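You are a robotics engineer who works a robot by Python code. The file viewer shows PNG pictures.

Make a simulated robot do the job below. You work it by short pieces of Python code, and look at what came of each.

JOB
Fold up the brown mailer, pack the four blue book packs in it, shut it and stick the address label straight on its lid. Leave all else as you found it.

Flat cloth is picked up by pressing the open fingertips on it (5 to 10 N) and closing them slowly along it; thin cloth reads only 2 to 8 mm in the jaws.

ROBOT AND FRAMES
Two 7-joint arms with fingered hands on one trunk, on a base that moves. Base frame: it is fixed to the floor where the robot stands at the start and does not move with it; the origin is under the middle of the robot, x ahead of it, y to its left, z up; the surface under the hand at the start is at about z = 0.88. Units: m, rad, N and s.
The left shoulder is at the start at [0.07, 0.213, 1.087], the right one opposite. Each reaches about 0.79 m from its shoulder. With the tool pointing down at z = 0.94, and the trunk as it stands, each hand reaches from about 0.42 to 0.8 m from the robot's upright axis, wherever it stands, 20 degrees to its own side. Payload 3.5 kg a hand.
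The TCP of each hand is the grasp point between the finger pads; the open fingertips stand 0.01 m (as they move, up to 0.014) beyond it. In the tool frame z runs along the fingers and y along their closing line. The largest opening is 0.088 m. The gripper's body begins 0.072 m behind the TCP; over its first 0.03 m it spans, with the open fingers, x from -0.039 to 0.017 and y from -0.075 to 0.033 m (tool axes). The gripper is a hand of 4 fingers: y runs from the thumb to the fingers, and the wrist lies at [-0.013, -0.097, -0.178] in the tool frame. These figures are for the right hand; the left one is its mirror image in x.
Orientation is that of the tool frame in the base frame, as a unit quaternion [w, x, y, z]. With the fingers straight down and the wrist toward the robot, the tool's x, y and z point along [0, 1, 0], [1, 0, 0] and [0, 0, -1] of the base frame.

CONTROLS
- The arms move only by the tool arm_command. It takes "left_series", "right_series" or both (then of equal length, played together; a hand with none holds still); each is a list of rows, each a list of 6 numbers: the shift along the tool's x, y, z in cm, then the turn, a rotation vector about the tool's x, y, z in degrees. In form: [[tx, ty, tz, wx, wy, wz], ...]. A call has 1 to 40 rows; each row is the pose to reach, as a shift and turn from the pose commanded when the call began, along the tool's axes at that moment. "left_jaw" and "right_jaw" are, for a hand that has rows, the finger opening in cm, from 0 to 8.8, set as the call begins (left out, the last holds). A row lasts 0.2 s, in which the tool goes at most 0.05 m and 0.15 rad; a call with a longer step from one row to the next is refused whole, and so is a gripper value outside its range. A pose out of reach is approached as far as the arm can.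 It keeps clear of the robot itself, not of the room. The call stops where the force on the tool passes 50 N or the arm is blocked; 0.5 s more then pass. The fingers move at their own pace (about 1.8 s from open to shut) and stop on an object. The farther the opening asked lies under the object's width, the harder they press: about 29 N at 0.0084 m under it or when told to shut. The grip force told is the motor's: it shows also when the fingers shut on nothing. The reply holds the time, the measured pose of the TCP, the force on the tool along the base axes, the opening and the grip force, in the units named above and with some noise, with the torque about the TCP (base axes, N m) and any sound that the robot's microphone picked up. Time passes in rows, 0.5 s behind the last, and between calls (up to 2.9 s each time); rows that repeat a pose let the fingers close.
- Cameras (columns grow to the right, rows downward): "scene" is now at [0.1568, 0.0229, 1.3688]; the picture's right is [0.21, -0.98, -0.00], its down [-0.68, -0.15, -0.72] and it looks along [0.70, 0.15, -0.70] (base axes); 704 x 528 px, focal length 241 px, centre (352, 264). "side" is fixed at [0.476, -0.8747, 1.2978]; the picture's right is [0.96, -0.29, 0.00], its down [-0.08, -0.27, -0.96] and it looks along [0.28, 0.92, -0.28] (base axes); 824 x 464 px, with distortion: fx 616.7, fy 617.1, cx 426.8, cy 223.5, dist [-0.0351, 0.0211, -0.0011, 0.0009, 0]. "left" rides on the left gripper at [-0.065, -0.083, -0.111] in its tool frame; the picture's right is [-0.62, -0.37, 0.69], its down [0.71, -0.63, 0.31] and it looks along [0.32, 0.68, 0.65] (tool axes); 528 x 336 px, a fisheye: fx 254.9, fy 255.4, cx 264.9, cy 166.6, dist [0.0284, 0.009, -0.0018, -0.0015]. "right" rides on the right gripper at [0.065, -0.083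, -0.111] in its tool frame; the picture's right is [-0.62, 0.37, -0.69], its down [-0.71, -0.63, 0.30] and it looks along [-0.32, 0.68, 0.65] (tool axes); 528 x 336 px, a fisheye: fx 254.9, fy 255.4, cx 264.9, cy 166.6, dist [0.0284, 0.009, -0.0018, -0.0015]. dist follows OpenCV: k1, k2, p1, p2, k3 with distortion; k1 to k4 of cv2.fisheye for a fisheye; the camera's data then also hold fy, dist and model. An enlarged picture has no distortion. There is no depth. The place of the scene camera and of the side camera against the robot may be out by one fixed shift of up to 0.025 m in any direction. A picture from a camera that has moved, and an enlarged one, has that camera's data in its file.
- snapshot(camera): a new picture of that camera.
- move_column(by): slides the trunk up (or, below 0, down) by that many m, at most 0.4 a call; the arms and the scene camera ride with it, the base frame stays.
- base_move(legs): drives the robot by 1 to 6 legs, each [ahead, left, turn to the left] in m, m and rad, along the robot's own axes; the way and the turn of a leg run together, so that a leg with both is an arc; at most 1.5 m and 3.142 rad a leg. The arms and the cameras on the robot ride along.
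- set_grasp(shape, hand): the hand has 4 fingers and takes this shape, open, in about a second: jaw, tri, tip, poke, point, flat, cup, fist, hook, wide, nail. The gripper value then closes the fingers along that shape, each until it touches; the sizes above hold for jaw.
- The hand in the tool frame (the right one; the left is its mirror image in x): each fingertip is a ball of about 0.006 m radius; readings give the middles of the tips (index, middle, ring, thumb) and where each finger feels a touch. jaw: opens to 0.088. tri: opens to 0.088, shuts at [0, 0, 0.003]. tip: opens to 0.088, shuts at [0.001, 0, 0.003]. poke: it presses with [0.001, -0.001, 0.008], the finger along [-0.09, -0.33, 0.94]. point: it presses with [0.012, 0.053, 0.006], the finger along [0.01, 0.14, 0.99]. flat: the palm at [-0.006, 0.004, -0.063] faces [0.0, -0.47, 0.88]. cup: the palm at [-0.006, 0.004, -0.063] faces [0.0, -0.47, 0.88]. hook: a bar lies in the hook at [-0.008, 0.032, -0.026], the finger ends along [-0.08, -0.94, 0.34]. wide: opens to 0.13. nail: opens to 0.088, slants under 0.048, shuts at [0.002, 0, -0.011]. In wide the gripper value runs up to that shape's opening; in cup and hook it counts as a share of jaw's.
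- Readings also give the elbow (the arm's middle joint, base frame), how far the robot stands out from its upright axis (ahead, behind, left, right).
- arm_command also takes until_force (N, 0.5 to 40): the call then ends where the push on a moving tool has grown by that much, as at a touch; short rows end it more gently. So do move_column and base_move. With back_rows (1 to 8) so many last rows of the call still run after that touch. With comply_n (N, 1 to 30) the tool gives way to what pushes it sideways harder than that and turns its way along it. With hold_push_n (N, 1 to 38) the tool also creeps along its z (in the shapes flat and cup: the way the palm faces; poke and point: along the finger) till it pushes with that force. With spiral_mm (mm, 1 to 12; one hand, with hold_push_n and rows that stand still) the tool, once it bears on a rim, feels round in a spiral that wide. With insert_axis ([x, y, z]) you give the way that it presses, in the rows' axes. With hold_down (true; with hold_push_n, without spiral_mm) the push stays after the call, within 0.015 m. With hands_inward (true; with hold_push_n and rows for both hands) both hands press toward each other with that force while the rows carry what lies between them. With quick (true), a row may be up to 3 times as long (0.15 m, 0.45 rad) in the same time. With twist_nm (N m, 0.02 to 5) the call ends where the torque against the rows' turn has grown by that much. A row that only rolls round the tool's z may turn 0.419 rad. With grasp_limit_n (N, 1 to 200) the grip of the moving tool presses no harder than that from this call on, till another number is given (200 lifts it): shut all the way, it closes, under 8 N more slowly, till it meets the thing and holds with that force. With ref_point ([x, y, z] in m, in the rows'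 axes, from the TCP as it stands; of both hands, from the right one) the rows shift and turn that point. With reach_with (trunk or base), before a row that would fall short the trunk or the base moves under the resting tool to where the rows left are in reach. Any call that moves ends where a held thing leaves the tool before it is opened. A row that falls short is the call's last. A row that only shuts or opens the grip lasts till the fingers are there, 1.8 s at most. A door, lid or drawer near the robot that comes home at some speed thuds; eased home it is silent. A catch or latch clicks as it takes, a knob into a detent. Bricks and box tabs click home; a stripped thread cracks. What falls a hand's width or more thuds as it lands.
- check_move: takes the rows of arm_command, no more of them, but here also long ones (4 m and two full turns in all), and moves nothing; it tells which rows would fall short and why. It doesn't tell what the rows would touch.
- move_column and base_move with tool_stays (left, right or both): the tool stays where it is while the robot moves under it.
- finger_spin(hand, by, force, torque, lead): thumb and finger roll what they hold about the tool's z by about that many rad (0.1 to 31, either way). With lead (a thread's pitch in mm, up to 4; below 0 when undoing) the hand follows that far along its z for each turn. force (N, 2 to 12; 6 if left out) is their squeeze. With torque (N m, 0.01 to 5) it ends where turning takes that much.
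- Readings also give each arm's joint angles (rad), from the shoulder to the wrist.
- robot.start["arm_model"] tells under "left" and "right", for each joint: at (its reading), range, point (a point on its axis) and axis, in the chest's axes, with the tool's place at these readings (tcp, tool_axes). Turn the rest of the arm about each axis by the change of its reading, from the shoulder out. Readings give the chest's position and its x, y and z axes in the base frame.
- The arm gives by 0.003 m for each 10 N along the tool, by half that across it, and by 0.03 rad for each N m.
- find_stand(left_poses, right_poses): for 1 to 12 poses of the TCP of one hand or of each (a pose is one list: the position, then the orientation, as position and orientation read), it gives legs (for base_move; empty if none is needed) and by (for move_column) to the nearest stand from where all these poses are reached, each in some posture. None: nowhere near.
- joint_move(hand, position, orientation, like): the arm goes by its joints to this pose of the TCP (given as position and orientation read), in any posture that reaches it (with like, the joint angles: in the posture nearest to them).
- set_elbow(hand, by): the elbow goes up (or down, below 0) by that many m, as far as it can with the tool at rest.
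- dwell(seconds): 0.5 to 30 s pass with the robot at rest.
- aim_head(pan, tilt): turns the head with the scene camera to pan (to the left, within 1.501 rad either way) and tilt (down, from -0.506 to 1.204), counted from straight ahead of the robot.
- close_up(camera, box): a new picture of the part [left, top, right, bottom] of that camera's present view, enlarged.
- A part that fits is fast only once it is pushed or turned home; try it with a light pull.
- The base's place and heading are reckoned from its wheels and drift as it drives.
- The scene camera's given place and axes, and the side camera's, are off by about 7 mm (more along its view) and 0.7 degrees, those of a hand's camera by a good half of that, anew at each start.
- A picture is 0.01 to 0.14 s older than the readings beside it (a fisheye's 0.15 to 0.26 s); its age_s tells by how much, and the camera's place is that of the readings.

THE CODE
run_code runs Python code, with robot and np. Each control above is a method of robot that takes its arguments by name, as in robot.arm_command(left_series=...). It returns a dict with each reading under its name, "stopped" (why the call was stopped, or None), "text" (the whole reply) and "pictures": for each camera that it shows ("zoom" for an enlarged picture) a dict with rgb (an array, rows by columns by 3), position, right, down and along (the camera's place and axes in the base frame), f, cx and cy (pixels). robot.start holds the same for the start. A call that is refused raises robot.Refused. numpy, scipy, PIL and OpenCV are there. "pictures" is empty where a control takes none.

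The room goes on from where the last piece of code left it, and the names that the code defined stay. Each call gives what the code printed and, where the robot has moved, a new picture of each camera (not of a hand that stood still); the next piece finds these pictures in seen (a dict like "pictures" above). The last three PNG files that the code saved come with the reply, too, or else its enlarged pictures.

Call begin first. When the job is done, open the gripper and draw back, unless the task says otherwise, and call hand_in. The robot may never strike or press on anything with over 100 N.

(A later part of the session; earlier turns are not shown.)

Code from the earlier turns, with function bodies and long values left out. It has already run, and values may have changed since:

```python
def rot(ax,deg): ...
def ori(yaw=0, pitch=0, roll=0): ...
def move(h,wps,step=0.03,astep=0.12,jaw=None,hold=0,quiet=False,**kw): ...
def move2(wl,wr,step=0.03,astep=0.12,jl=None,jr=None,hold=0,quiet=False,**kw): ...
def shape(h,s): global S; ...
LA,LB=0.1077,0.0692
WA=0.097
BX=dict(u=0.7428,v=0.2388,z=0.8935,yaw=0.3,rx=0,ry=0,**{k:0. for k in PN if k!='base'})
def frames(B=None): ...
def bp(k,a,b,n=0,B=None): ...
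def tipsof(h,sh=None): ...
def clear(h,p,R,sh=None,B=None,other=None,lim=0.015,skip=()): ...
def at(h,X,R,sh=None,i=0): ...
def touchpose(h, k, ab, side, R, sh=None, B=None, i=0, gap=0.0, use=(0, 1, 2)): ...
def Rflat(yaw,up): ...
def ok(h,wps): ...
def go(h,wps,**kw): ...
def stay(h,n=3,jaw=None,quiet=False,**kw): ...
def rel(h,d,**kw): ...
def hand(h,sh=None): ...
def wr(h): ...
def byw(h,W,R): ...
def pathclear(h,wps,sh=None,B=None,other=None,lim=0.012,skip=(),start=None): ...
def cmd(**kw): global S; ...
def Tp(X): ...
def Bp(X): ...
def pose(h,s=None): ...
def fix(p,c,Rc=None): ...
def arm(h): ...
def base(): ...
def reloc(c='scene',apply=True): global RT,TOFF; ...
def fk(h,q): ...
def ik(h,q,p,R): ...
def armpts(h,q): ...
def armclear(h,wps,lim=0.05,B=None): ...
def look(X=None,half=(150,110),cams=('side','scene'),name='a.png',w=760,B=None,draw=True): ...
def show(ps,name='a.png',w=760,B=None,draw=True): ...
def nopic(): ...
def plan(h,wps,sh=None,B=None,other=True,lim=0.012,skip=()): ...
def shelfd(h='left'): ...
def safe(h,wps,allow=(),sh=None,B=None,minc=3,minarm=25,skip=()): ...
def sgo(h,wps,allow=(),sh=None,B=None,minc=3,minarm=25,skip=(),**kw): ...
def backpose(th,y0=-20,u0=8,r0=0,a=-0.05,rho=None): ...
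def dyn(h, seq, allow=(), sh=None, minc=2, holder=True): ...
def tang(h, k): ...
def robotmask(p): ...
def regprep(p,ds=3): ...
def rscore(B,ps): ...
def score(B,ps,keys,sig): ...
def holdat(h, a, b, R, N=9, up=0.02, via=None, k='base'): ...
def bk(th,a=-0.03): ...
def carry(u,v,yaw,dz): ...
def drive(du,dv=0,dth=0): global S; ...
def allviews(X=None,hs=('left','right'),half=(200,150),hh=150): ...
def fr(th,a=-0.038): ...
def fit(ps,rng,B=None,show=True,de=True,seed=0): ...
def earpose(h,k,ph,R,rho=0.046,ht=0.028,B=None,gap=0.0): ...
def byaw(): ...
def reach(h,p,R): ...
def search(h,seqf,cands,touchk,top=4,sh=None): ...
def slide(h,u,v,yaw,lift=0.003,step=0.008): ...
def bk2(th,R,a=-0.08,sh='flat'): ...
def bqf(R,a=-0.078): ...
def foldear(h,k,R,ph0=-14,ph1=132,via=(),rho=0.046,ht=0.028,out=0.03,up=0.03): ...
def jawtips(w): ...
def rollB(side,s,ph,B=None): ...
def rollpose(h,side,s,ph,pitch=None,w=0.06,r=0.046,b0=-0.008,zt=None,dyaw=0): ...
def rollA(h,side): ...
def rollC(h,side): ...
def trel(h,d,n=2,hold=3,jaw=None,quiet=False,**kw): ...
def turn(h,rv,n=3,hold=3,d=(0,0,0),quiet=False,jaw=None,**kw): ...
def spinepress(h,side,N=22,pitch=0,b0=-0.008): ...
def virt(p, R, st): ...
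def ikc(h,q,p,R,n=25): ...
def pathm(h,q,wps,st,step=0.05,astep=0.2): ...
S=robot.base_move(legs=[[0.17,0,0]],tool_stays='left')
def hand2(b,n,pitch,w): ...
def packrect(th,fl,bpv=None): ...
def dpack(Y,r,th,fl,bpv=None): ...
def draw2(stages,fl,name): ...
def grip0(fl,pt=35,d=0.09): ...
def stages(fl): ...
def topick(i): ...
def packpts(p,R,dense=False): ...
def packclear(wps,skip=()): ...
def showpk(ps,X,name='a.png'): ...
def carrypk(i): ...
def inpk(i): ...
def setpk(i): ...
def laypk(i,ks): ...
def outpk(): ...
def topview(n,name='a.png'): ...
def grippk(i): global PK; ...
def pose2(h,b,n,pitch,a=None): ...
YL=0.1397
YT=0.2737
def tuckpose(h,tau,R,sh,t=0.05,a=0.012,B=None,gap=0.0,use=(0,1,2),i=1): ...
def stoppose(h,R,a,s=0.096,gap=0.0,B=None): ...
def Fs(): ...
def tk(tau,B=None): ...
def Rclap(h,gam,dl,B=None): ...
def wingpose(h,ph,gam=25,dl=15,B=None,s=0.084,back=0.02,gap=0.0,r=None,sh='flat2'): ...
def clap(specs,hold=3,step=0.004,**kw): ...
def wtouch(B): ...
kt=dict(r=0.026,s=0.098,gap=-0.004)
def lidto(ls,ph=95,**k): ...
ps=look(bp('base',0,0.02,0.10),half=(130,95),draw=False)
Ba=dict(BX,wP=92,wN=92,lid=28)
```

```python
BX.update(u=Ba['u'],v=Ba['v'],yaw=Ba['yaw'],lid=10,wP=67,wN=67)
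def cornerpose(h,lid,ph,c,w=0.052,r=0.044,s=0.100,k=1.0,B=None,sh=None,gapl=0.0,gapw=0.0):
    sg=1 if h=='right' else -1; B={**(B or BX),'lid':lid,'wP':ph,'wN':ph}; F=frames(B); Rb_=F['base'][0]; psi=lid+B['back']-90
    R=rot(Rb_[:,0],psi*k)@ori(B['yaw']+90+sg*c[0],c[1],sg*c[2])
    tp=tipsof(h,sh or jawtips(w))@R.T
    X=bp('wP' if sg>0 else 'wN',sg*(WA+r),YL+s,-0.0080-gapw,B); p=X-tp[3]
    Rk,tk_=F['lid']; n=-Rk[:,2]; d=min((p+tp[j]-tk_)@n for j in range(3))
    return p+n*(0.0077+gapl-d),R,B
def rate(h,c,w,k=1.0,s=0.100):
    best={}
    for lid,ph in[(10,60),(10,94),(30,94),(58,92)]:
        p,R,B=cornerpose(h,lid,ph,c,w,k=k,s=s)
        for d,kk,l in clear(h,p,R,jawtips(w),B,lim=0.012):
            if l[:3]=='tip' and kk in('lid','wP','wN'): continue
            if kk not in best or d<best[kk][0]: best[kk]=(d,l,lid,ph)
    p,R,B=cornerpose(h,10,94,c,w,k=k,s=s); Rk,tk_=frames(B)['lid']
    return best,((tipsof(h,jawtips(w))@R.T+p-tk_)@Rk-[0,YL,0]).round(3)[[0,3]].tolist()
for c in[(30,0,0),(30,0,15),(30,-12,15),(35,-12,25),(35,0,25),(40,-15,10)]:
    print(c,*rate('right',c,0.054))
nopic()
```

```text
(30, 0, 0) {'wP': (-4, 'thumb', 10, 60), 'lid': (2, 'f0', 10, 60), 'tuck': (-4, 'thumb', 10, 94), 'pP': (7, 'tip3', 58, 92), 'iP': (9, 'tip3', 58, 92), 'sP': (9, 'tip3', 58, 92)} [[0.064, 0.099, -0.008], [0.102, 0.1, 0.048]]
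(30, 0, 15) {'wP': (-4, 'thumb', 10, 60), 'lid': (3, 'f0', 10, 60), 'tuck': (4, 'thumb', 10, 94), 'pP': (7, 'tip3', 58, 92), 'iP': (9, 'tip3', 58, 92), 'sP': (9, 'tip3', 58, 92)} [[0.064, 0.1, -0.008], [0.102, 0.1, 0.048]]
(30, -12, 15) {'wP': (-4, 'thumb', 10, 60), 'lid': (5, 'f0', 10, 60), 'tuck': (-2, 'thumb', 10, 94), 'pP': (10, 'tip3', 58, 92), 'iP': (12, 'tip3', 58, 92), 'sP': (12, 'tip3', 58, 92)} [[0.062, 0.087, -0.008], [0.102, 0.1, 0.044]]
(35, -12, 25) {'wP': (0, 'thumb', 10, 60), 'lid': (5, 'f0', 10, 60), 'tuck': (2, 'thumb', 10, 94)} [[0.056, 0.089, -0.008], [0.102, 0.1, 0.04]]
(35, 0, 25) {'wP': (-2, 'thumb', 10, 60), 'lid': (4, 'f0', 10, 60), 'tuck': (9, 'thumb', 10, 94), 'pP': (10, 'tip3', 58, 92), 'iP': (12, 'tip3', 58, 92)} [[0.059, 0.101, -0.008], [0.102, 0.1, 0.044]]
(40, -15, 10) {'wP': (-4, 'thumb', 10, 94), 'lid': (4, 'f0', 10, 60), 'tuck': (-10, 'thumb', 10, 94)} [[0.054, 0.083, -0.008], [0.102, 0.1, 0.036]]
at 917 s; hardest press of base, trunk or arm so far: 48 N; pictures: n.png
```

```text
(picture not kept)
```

```python
ad=frames()['base'][0][:,0]; bd=frames()['base'][0][:,1]
pl,Rl=pose('left'); pr,Rr=pose('right')
move2([(pl-ad*0.04,Rl),(pl-ad*0.11+[0,0,0.03],Rl)],[(pr+ad*0.04,Rr),(pr+ad*0.11+[0,0,0.03],Rr)],step=0.015,hold=1,quiet=True); print(shelfd())
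shape('left','jaw'); shape('right','jaw')
stay('left',4,jaw=0.054,quiet=True); stay('right',4,jaw=0.054,quiet=True)
ps=look(bp('base',0,0.03,0.11),half=(130,95),draw=False); fit(ps,{'u':0.005,'v':0.005,'yaw':3,'lid':6,'wP':12,'wN':12,'tuck':5})
CC=(33,0,27)
for h,sg in(('left',-1),('right',1)):
    seq=[cornerpose(h,BX['lid'],55,CC,gapl=0.005),cornerpose(h,BX['lid'],94,CC),cornerpose(h,35,94,CC),cornerpose(h,58,92,CC)]
    p,R,_=seq[0]; w=[(p+ad*sg*0.05+[0,0,0.07],R),(p+ad*sg*0.008+[0,0,0.05],R),(p+ad*sg*0.004,R)]
    print(h,ok(h,w+[x[:2] for x in seq]),armclear(h,w+[x[:2] for x in seq]))
    sgo(h,w,allow=('wP','wN'),step=0.02,hold=2)
print(shelfd())
ps=look(bp('base',0,0.03,0.12),half=(130,95))
```

```text
0.164
{'u': 0.5851, 'v': 0.0045, 'yaw': -98.9, 'lid': 9.9, 'wP': 75.3, 'wN': 70.5, 'tuck': 62.3} [760. 764.]
left True ({}, array([0.304, 0.355, 1.271]), array([ 2.19,  0.55,  0.18,  1.86, -0.87,  0.17, -1.41]))
 plan left {'lid': (5, 'tip0', 26), 'tuck': (10, 'tip0', 22), 'wN': (7, 'tip0', 26)} {}
t=929.0 stopped=None
L p=[0.6545 0.1088 1.0635] y=[ 0.74 -0.67  0.1 ] z=[-0.2  -0.36 -0.91] F=[-1.   1.1 -0.1] w=0.0545 g=0.1 mF=[ 0.31 -0.17  0.01]
   hardest press of base, trunk or arm so far: 48 N | stops so far: 3
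right True ({}, array([ 0.297, -0.416,  1.218]), array([ 1.99,  0.78,  0.69,  2.19, -0.47,  0.72, -1.65]))
 plan right {'lid': (5, 'tip0', 26), 'tuck': (9, 'tip0', 22), 'wP': (7, 'tip0', 26)} {}
t=932.7 stopped=None
R p=[ 0.6194 -0.1161  1.0644] y=[0.91 0.41 0.09] z=[-0.09  0.4  -0.91] F=[ 0.2 -0.3 -0.5] w=0.0549 g=0.0 mF=[ 0.06 -0.32 -0.04]
   hardest press of base, trunk or arm so far: 48 N | stops so far: 3
0.324
at 933 s; hardest press of base, trunk or arm so far: 48 N; pictures: scene, right, left, side, a.png
```

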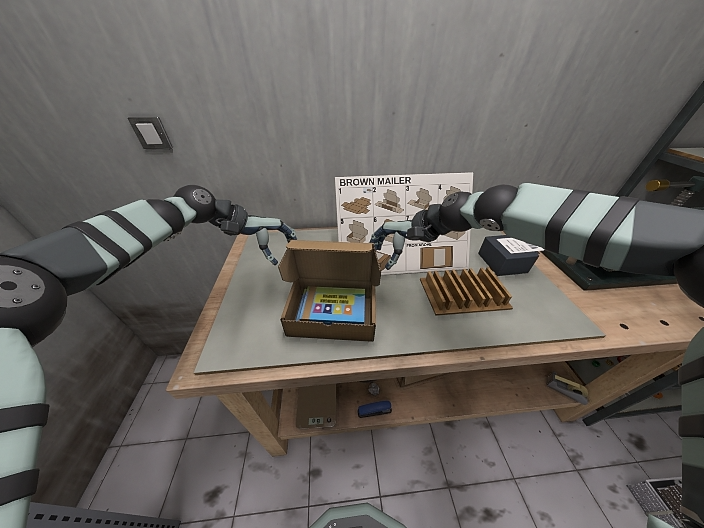

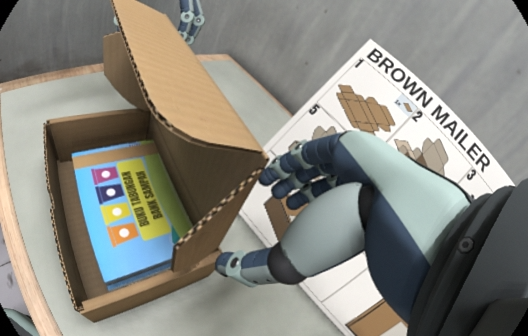

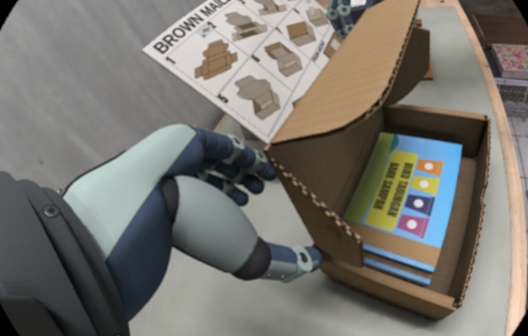

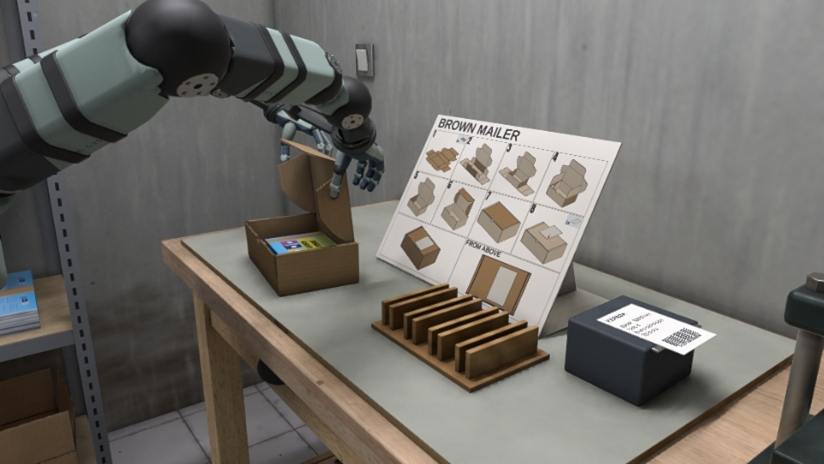

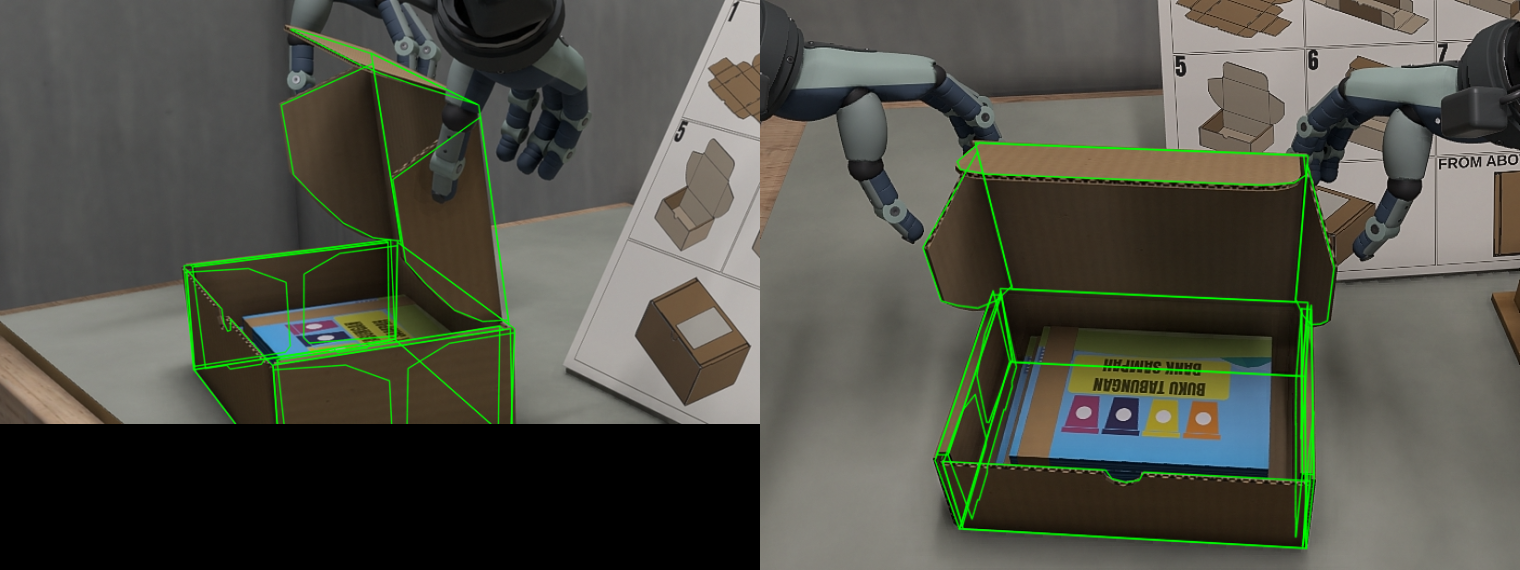

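```python
def corners(specs,hold=3,step=0.003,**k):
    wl=[cornerpose('left',l,ph,CC,**k)[:2] for l,ph in specs]; wr_=[cornerpose('right',l,ph,CC,**k)[:2] for l,ph in specs]
    move2(wl,wr_,step=step,astep=0.035,hold=hold,quiet=True); print(specs[-1],Fs(),[[i for i,t in enumerate(S.get(h+'_touch') or []) if t] for h in('left','right')])
corners([(10,70)],gapl=0.002,hold=0); corners([(10,94)],gapl=0.001)
ps=look(bp('base',0,0.03,0.11),half=(130,95),draw=False); Ba=dict(BX,wP=90,wN=90); fit(ps,{'u':0.008,'v':0.008,'yaw':4,'lid':8,'wP':15,'wN':15},B=Ba); show(ps,B=Ba)
```

```text
(10, 70) [array([ 0.2,  0.5, -0.8]), array([-0.5, -0.4, -0.6])] [[], []]
(10, 94) [array([-0.13,  1.36,  0.05]), array([-0.52, -0.69, -0.14])] [[3], [3]]
{'u': 0.585, 'v': 0.0045, 'yaw': -98.8, 'lid': 9.3, 'wP': 92.0, 'wN': 90.1} [985. 985.]
at 936 s; hardest press of base, trunk or arm so far: 48 N; pictures: scene, right, left, side, a.png
```

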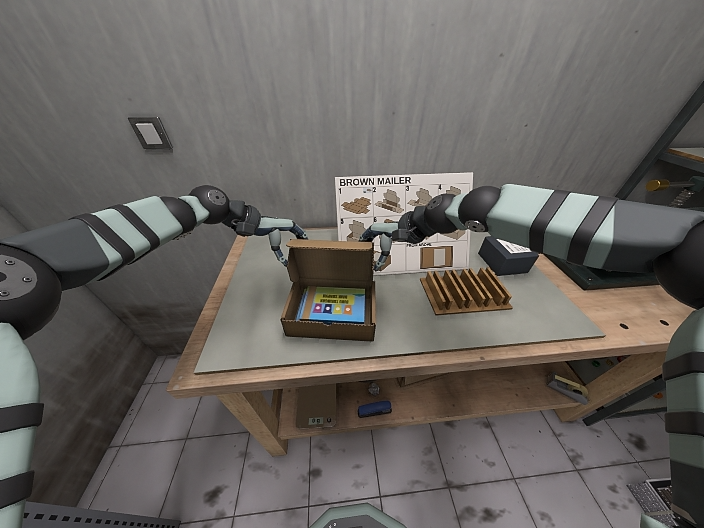

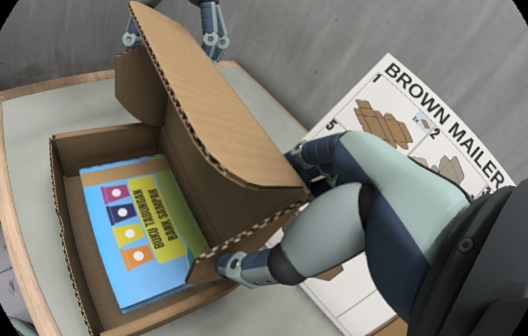

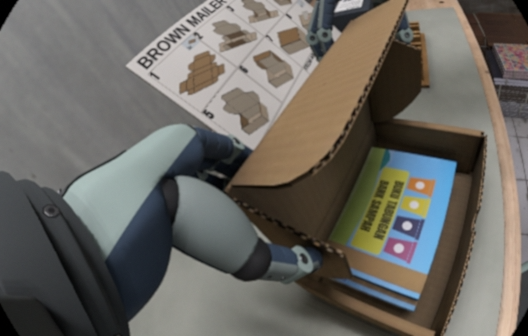

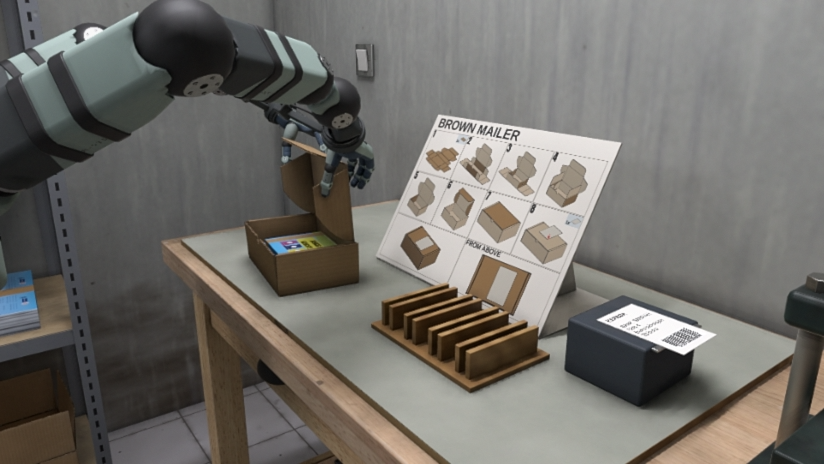

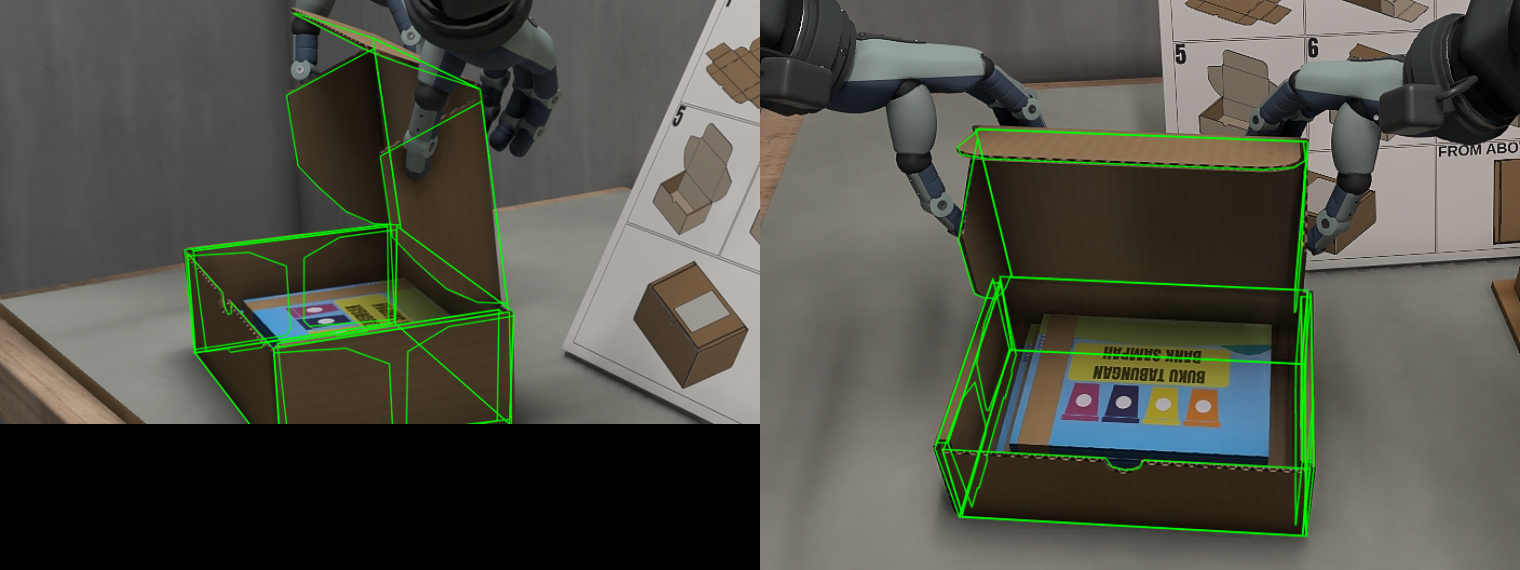

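```python
BX.update(u=Ba['u'],v=Ba['v'],yaw=Ba['yaw'])
corners([(11,96),(16,96),(22,96)],s=0.098); corners([(29,96),(36,96)],s=0.095)
ps=look(bp('base',0,0.02,0.10),half=(130,95),draw=False); Ba=dict(BX,wP=92,wN=92,lid=32); fit(ps,{'u':0.025,'v':0.008,'yaw':4,'lid':14,'wP':8,'wN':8},B=Ba); show(ps,B=Ba)
```

```text
(22, 96) [array([ 0.34,  0.86, -0.02]), array([ 1.16, -0.75,  0.42])] [[3], [0, 3]]
(36, 96) [array([-0.7 ,  1.15, -0.1 ]), array([ 1.79, -0.98,  2.65])] [[3], [0, 3]]
{'u': 0.5852, 'v': 0.0048, 'yaw': -98.9, 'lid': 36.2, 'wP': 100.0, 'wN': 84.0} [762. 771.]
at 942 s; hardest press of base, trunk or arm so far: 48 N; pictures: scene, right, left, side, a.png
```

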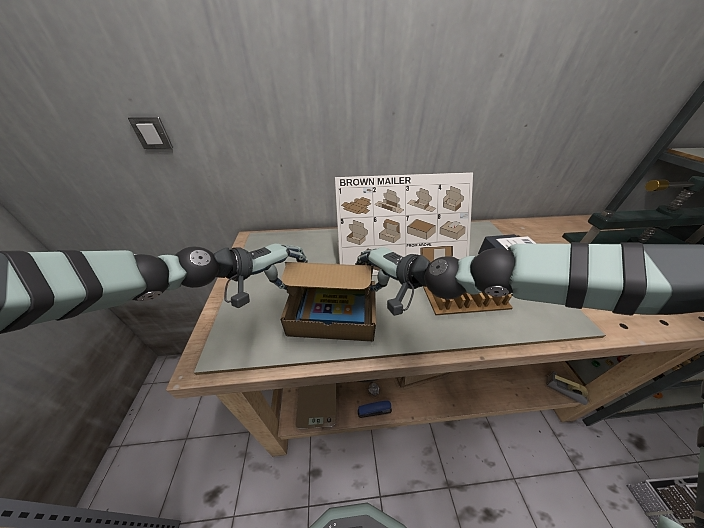

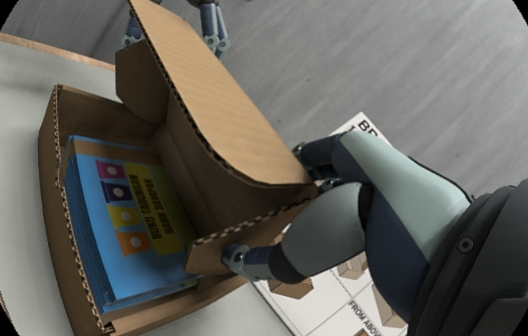

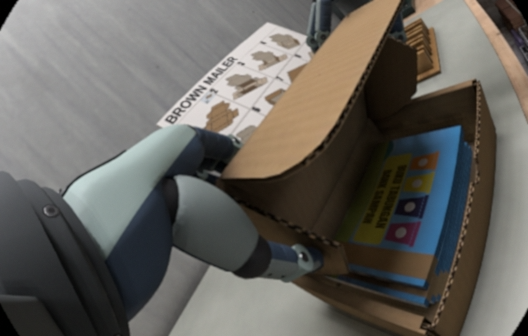

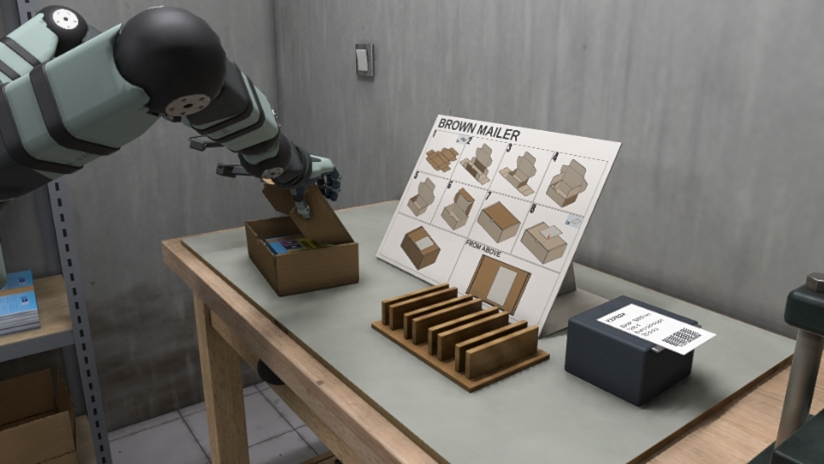

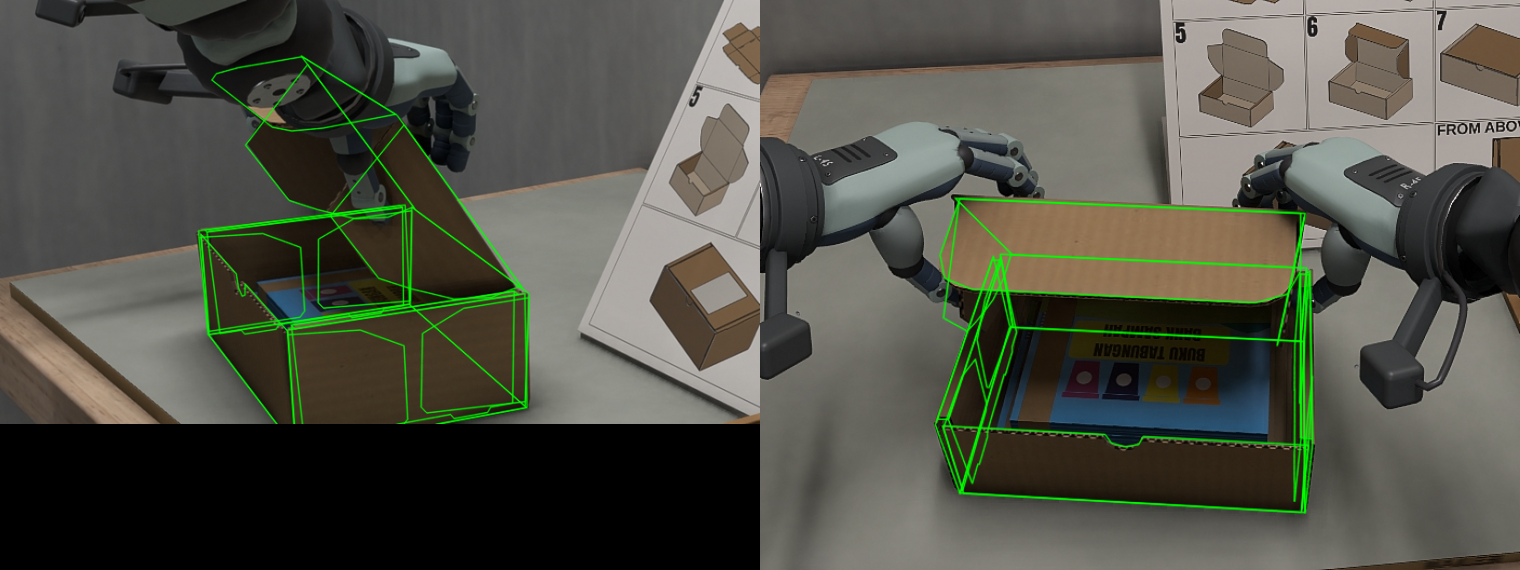

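```python
corners([(43,95),(50,94),(56,93)],s=0.097)
ps=allviews(bp('base',0,0.0,0.09),half=(130,95)); Ba=dict(BX,wP=92,wN=92,lid=56); fit(ps[:2],{'u':0.01,'v':0.005,'yaw':3,'lid':8,'back':5,'tuck':6},B=Ba); show(ps,B=Ba,w=640)
```

```text
(56, 93) [array([0.09, 0.85, 0.49]), array([ 0.22, -0.49,  1.99])] [[3], [0, 3]]
{'u': 0.5844, 'v': 0.0056, 'yaw': -99.2, 'lid': 54.4, 'back': 88.4, 'tuck': 64.1} [693. 687.]
at 946 s; hardest press of base, trunk or arm so far: 48 N; pictures: scene, right, left, side, a.png
```

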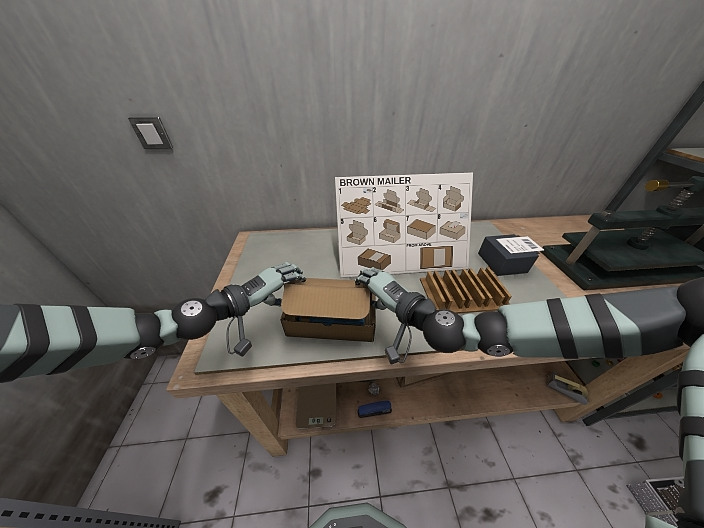

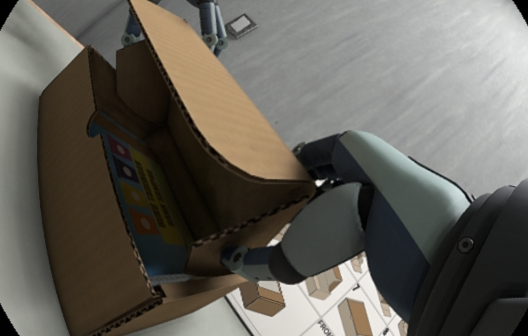

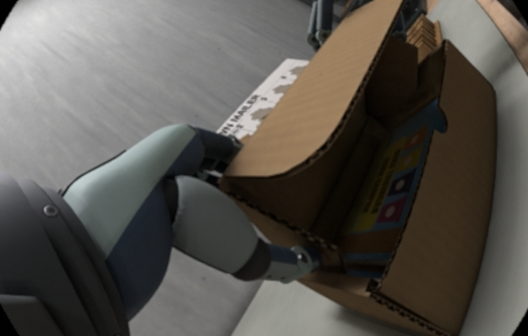

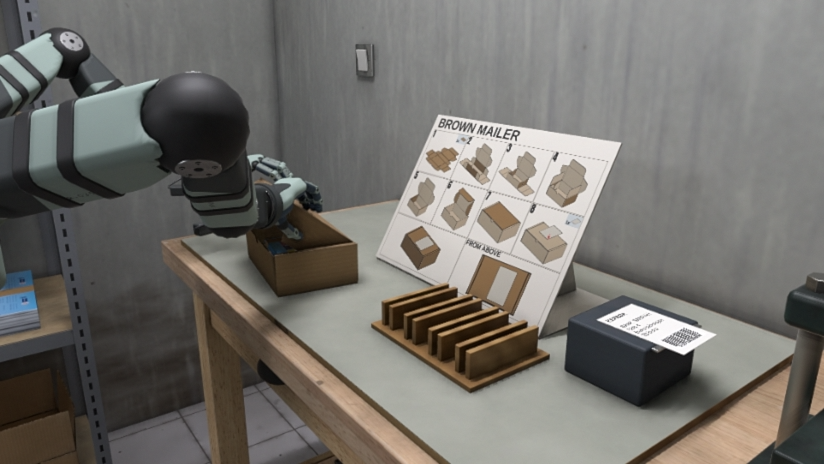

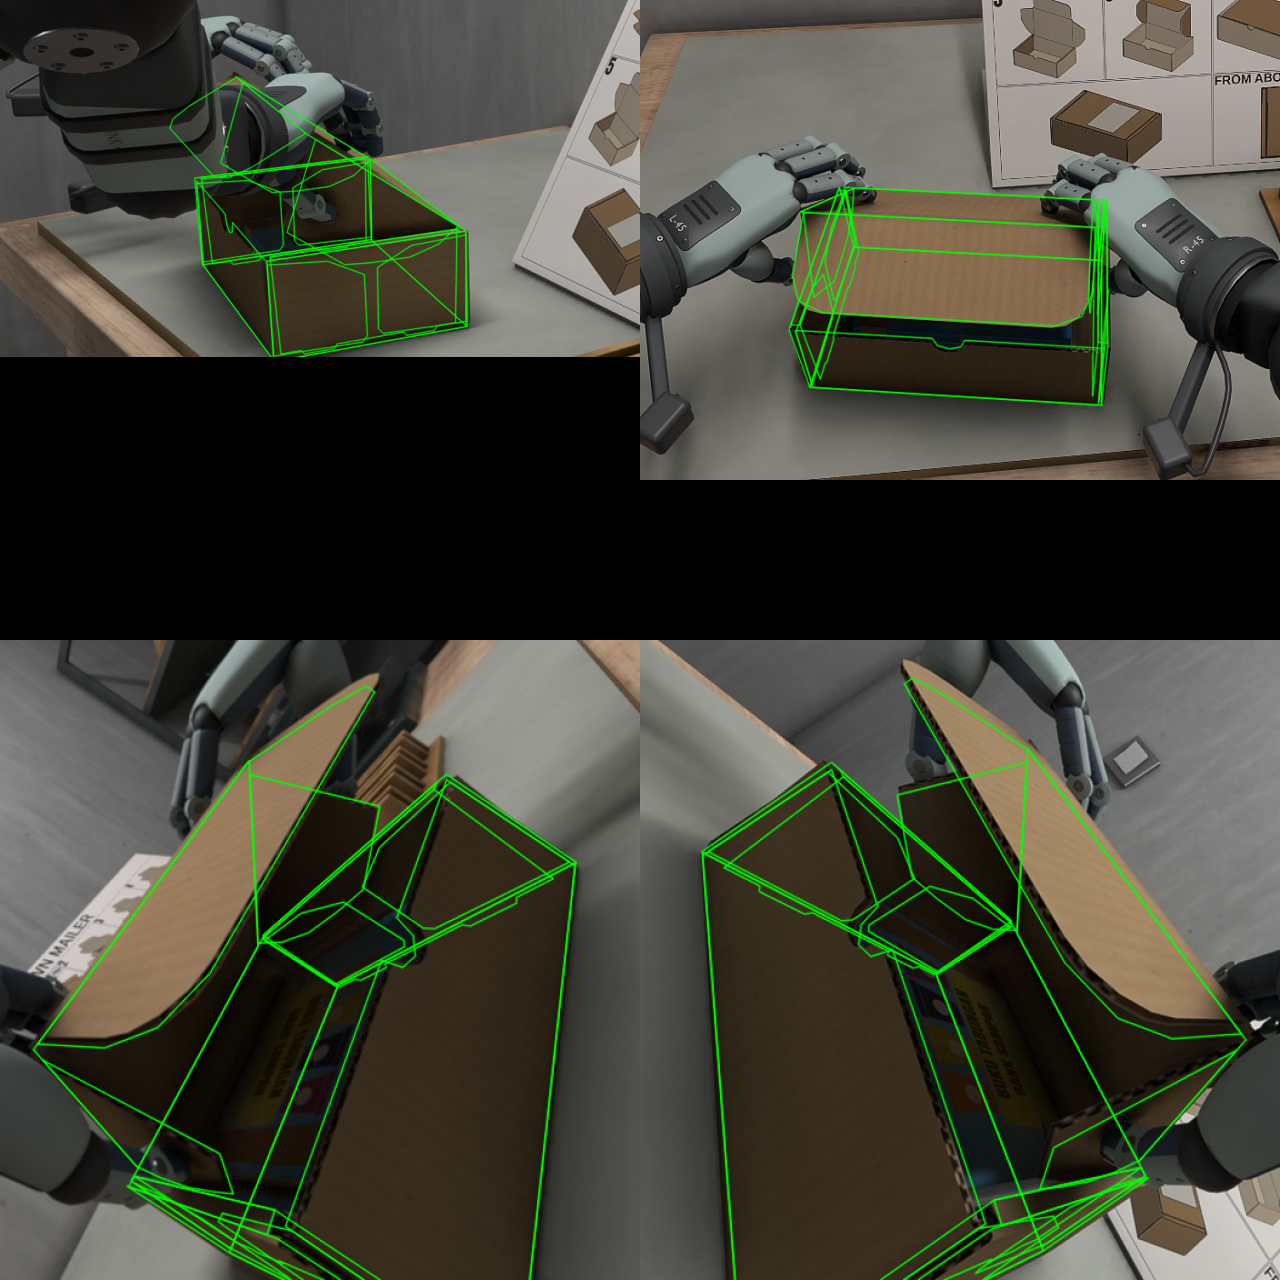

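```python
BX.update(Ba); BX.update(tuck=62,wP=90,wN=90)
def backstop(c,w=0.06,a=-0.07,n=0.042,gap=0.0):
    R=ori(byaw()+c[0],c[1],c[2]); return touchpose('left','back',(a,LB+n),-1,R,jawtips(w),None,i=0,use=(0,1,2),gap=gap),R
from scipy.optimize import brentq
def straddle(lid,tau,w=0.05,t=0.042,a=-0.01,yaw=8,gapl=0.0,gapt=0.0,sh=None):
    B={**BX,'lid':lid,'tuck':tau}; F=frames(B); X=bp('tuck',a,YT+t,-0.0080-gapt,B); Rk,tk_=F['lid']; n=-Rk[:,2]
    def f(pt):
        R=ori(byaw()+yaw,pt); tp=tipsof('right',sh or jawtips(w))@R.T; p=X-tp[3]; return min((p+tp[j]-tk_)@n for j in range(3))-0.0077-gapl,p,R
    pt=brentq(lambda x:f(x)[0],-45,70); return f(pt)[1],f(pt)[2],B,pt
for c in[(-40,0,-20),(-55,10,-10),(-45,15,-15),(-35,10,-25)]:
    p,R=backstop(c,0.07); print(c,reach('left',p,R),[[x for x in clear('left',p,R,jawtips(0.07),dict(BX,lid=l),lim=0.012)][:4] for l in(38,)])
pl,Rl=backstop((-45,10,-20),0.07)
for lid,tau in[(42,62),(50,80),(56,95),(60,103),(68,103),(74,100)]:
    p,R,B,pt=straddle(lid,tau); tipx=bp('tuck',0,YT+0.0635,-0.0015,B); Rb_,tb=frames()['base']
    print(lid,tau,'pitch %.0f'%pt,'tuck tip b,n',((tipx-tb)@Rb_)[1:].round(4),reach('right',p,R),[x for x in clear('right',p,R,jawtips(0.05),B,('left',pl,Rl,jawtips(0.07)),0.008)][:5])
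print('front inner top',((bp('front',0,-LB-0.07,0.0015)-tb)@Rb_)[1:].round(4)); nopic()
```

```text
(-40, 0, -20) (np.True_, 0.6297576660366697) [[(-1, 'back', 'tip0'), (2, 'back', 'f0'), (8, 'sN', 'tip3'), (9, 'lid', 'f0')]]
(-55, 10, -10) (np.True_, 0.6657670550085631) [[(-1, 'back', 'tip0'), (0, 'back', 'f0'), (2, 'lid', 'f0'), (10, 'wN', 'palm')]]
(-45, 15, -15) (np.True_, 0.7314977000739028) [[(-1, 'back', 'tip0'), (0, 'back', 'f0'), (2, 'lid', 'f0'), (6, 'wN', 'palm')]]
(-35, 10, -25) (np.True_, 0.7371057435712645) [[(-3, 'sN', 'tip3'), (-2, 'eBN', 'tip3'), (-1, 'back', 'tip0'), (1, 'back', 'f0')]]
42 62 pitch -7 tuck tip b,n [-0.0781  0.1603] (np.False_, 0.0) [(-2, 'tuck', 'tip3'), (-1, 'lid', 'tip0')]
50 80 pitch 10 tuck tip b,n [-0.0798  0.1211] (np.False_, 0.0) [(-2, 'tuck', 'tip3'), (-1, 'lid', 'tip0')]
56 95 pitch 19 tuck tip b,n [-0.0715  0.0945] (np.True_, 0.22373131585815936) [(-2, 'tuck', 'tip3'), (-1, 'lid', 'tip0'), (8, 'lid', 'f0')]
60 103 pitch 24 tuck tip b,n [-0.0647  0.0809] (np.True_, 0.23604965397320066) [(-2, 'tuck', 'tip3'), (-1, 'lid', 'tip0'), (7, 'tuck', 'thumb'), (8, 'lid', 'f0')]
68 103 pitch 31 tuck tip b,n [-0.0648  0.0619] (np.True_, 0.2867926159542251) [(-2, 'tuck', 'tip3'), (-1, 'lid', 'tip0'), (5, 'front', 'tip3'), (7, 'tuck', 'thumb'), (8, 'lid', 'f0')]
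74 100 pitch 37 tuck tip b,n [-0.0665  0.0482] (np.True_, 0.27739738171940265) [(-8, 'front', 'tip3'), (-2, 'tuck', 'tip3'), (-1, 'lid', 'tip0'), (5, 'front', 'thumb'), (8, 'lid', 'f0')]
front inner top [-0.0679  0.07  ]
at 946 s; hardest press of base, trunk or arm so far: 48 N; pictures: n.png
```

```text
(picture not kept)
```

```python
p,R=pose('left'); nl=-frames()['lid'][0][:,2]
pl,Rl=backstop((-40,0,-20),0.07,n=0.045,gap=0.0)
sgo('left',[(p+nl*0.008-ad*0.01,R),(p+nl*0.02-ad*0.06,R)],allow=('lid','wN','tuck'),step=0.01,quiet=True)
sgo('left',[(pl-ad*0.04+bd*0.015+[0,0,0.07],Rl)],jaw=0.07,step=0.02,hold=2,quiet=True)
sgo('left',[(pl-ad*0.004+bd*0.008,Rl)],step=0.012,quiet=True)
pl,Rl=touchpose('left','back',(-0.07,LB+0.045),-1,Rl,None,None,i=0,use=(0,1,2),gap=-0.0005),Rl
move('left',[(pl,Rl)],step=0.003,hold=3); print(shelfd())
ps=look(bp('base',0,0.0,0.08),half=(130,95),draw=False); fit(ps,{'u':0.005,'v':0.005,'yaw':3,'lid':8,'back':4,'tuck':6}); show(ps)
```

```text
plan left {'wN': (-1, 'tip3', 0), 'lid': (4, 'tip0', 0)} {}
 plan left {'back': (8, 'tip0', 6), 'lid': (10, 'tip0', 4)} {}
t=955.2 stopped=None
L p=[0.6482 0.0971 0.9386] y=[ 0.66 -0.75  0.  ] z=[-0.26 -0.23 -0.94] F=[ 0.6 -0.7  0.8] w=0.0695 g=0.0 mF=[-0.01  0.17 -0.22] touch=[[0.666, 0.063, 0.937], None, None, None]
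   hardest press of base, trunk or arm so far: 48 N | stops so far: 3
0.352
{'u': 0.5843, 'v': 0.0054, 'yaw': -99.0, 'lid': 54.6, 'back': 88.4, 'tuck': 63.4} [674. 664.]
at 955 s; hardest press of base, trunk or arm so far: 48 N; pictures: scene, left, side, a.png
```

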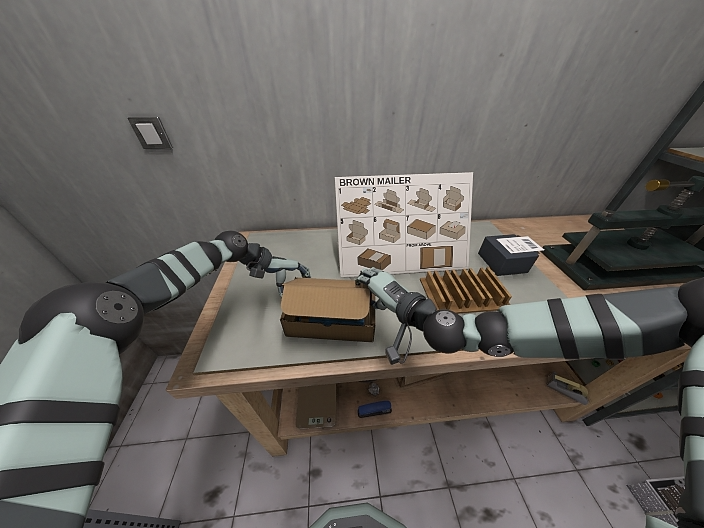

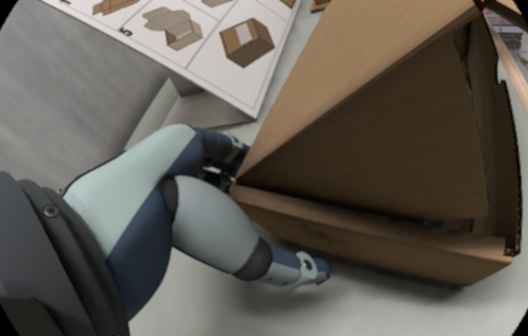

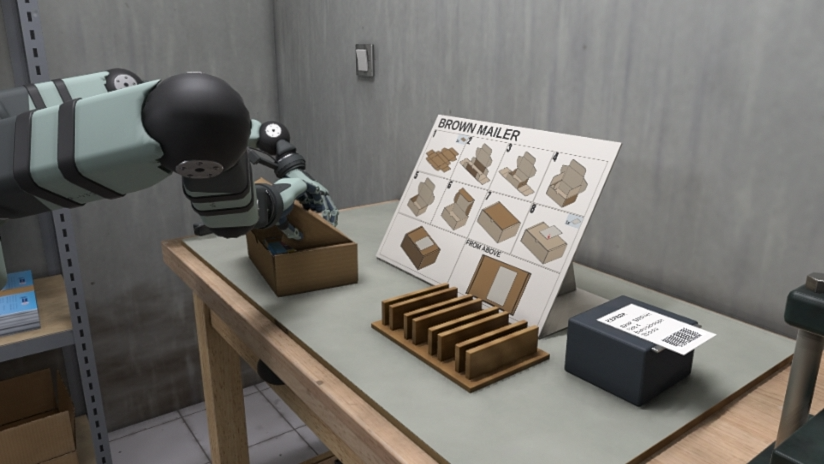

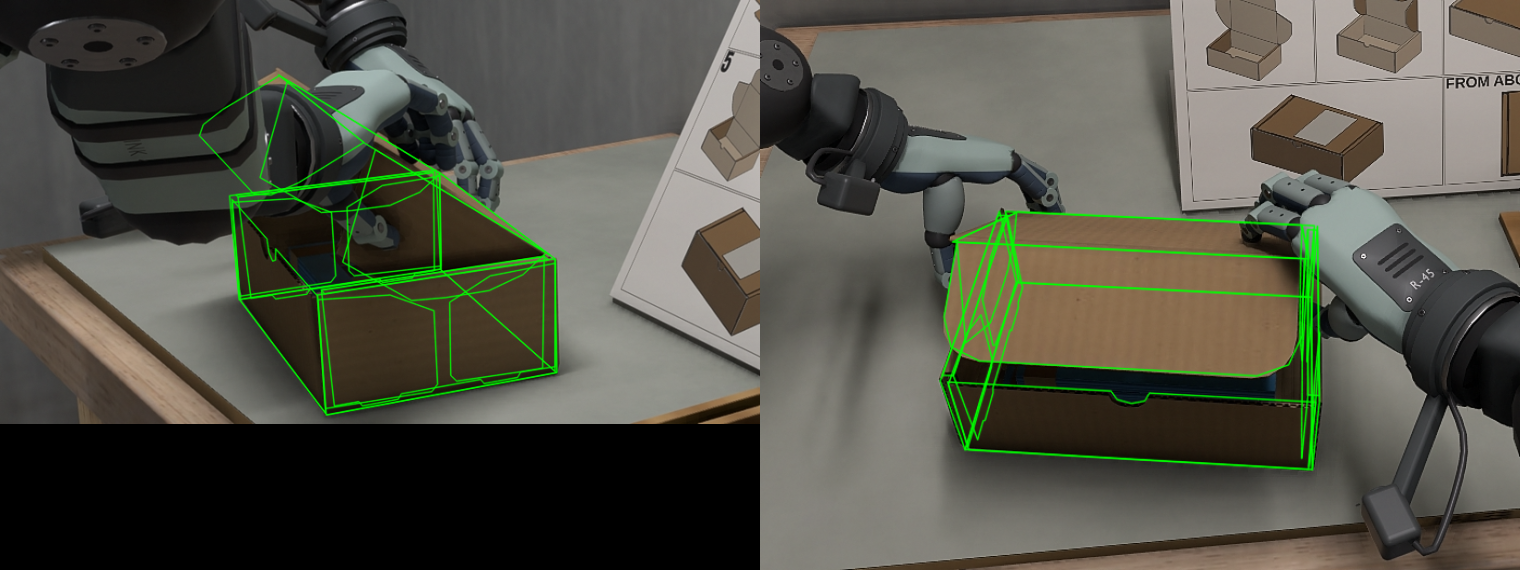

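```python
def cp(l,out): 
    p,R,B=cornerpose('right',l,90,CC,s=0.10,k=0.85); return p+ad*out,R,B
w=dyn('right',[cp(56,0.008),cp(57,0.018),cp(62,0.018),cp(66,0.018)],allow=('lid',),minc=-2)
move('right',w,step=0.003,astep=0.04,hold=3)
move('right',[cp(l,0.018)[:2] for l in(60,52,45,38)],step=0.004,astep=0.04,hold=3)
ps=look(bp('base',0,0.0,0.09),half=(130,95),draw=False); BX['lid']=47; fit(ps,{'u':0.005,'v':0.005,'yaw':3,'lid':14,'back':4,'tuck':6}); show(ps)
```

```text
dyn {'wP': (1, 'tip1', 2), 'sP': (4, 'tip3', 3), 'pP': (5, 'tip3', 3), 'eFP': (7, 'tip3', 3)} holder {'back': (-2, 'tip0', 0), 'lid': (7, 'f0', 3), 'sN': (8, 'tip3', 0)} arm {}
t=958.9 stopped=None
R p=[ 0.5429 -0.0953  0.9919] y=[0.57 0.46 0.68] z=[ 0.64  0.28 -0.72] F=[2.  0.6 3.1] w=0.0527 g=0.0 mF=[0.79 1.09 2.55] touch=[[0.559, -0.074, 1.007], None, None, None]
   hardest press of base, trunk or arm so far: 48 N | stops so far: 3
t=962.5 stopped=None
R p=[ 0.5687 -0.1008  1.0322] y=[0.79 0.43 0.44] z=[ 0.31  0.34 -0.89] F=[-0.4  0.3 -1. ] w=0.0540 g=0.1 mF=[-0.17  0.08  0.18]
   hardest press of base, trunk or arm so far: 48 N | stops so far: 3
{'u': 0.5839, 'v': 0.0045, 'yaw': -99.1, 'lid': 52.2, 'back': 88.8, 'tuck': 61.5} [821. 755.]
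at 963 s; hardest press of base, trunk or arm so far: 48 N; pictures: scene, right, side, a.png
```

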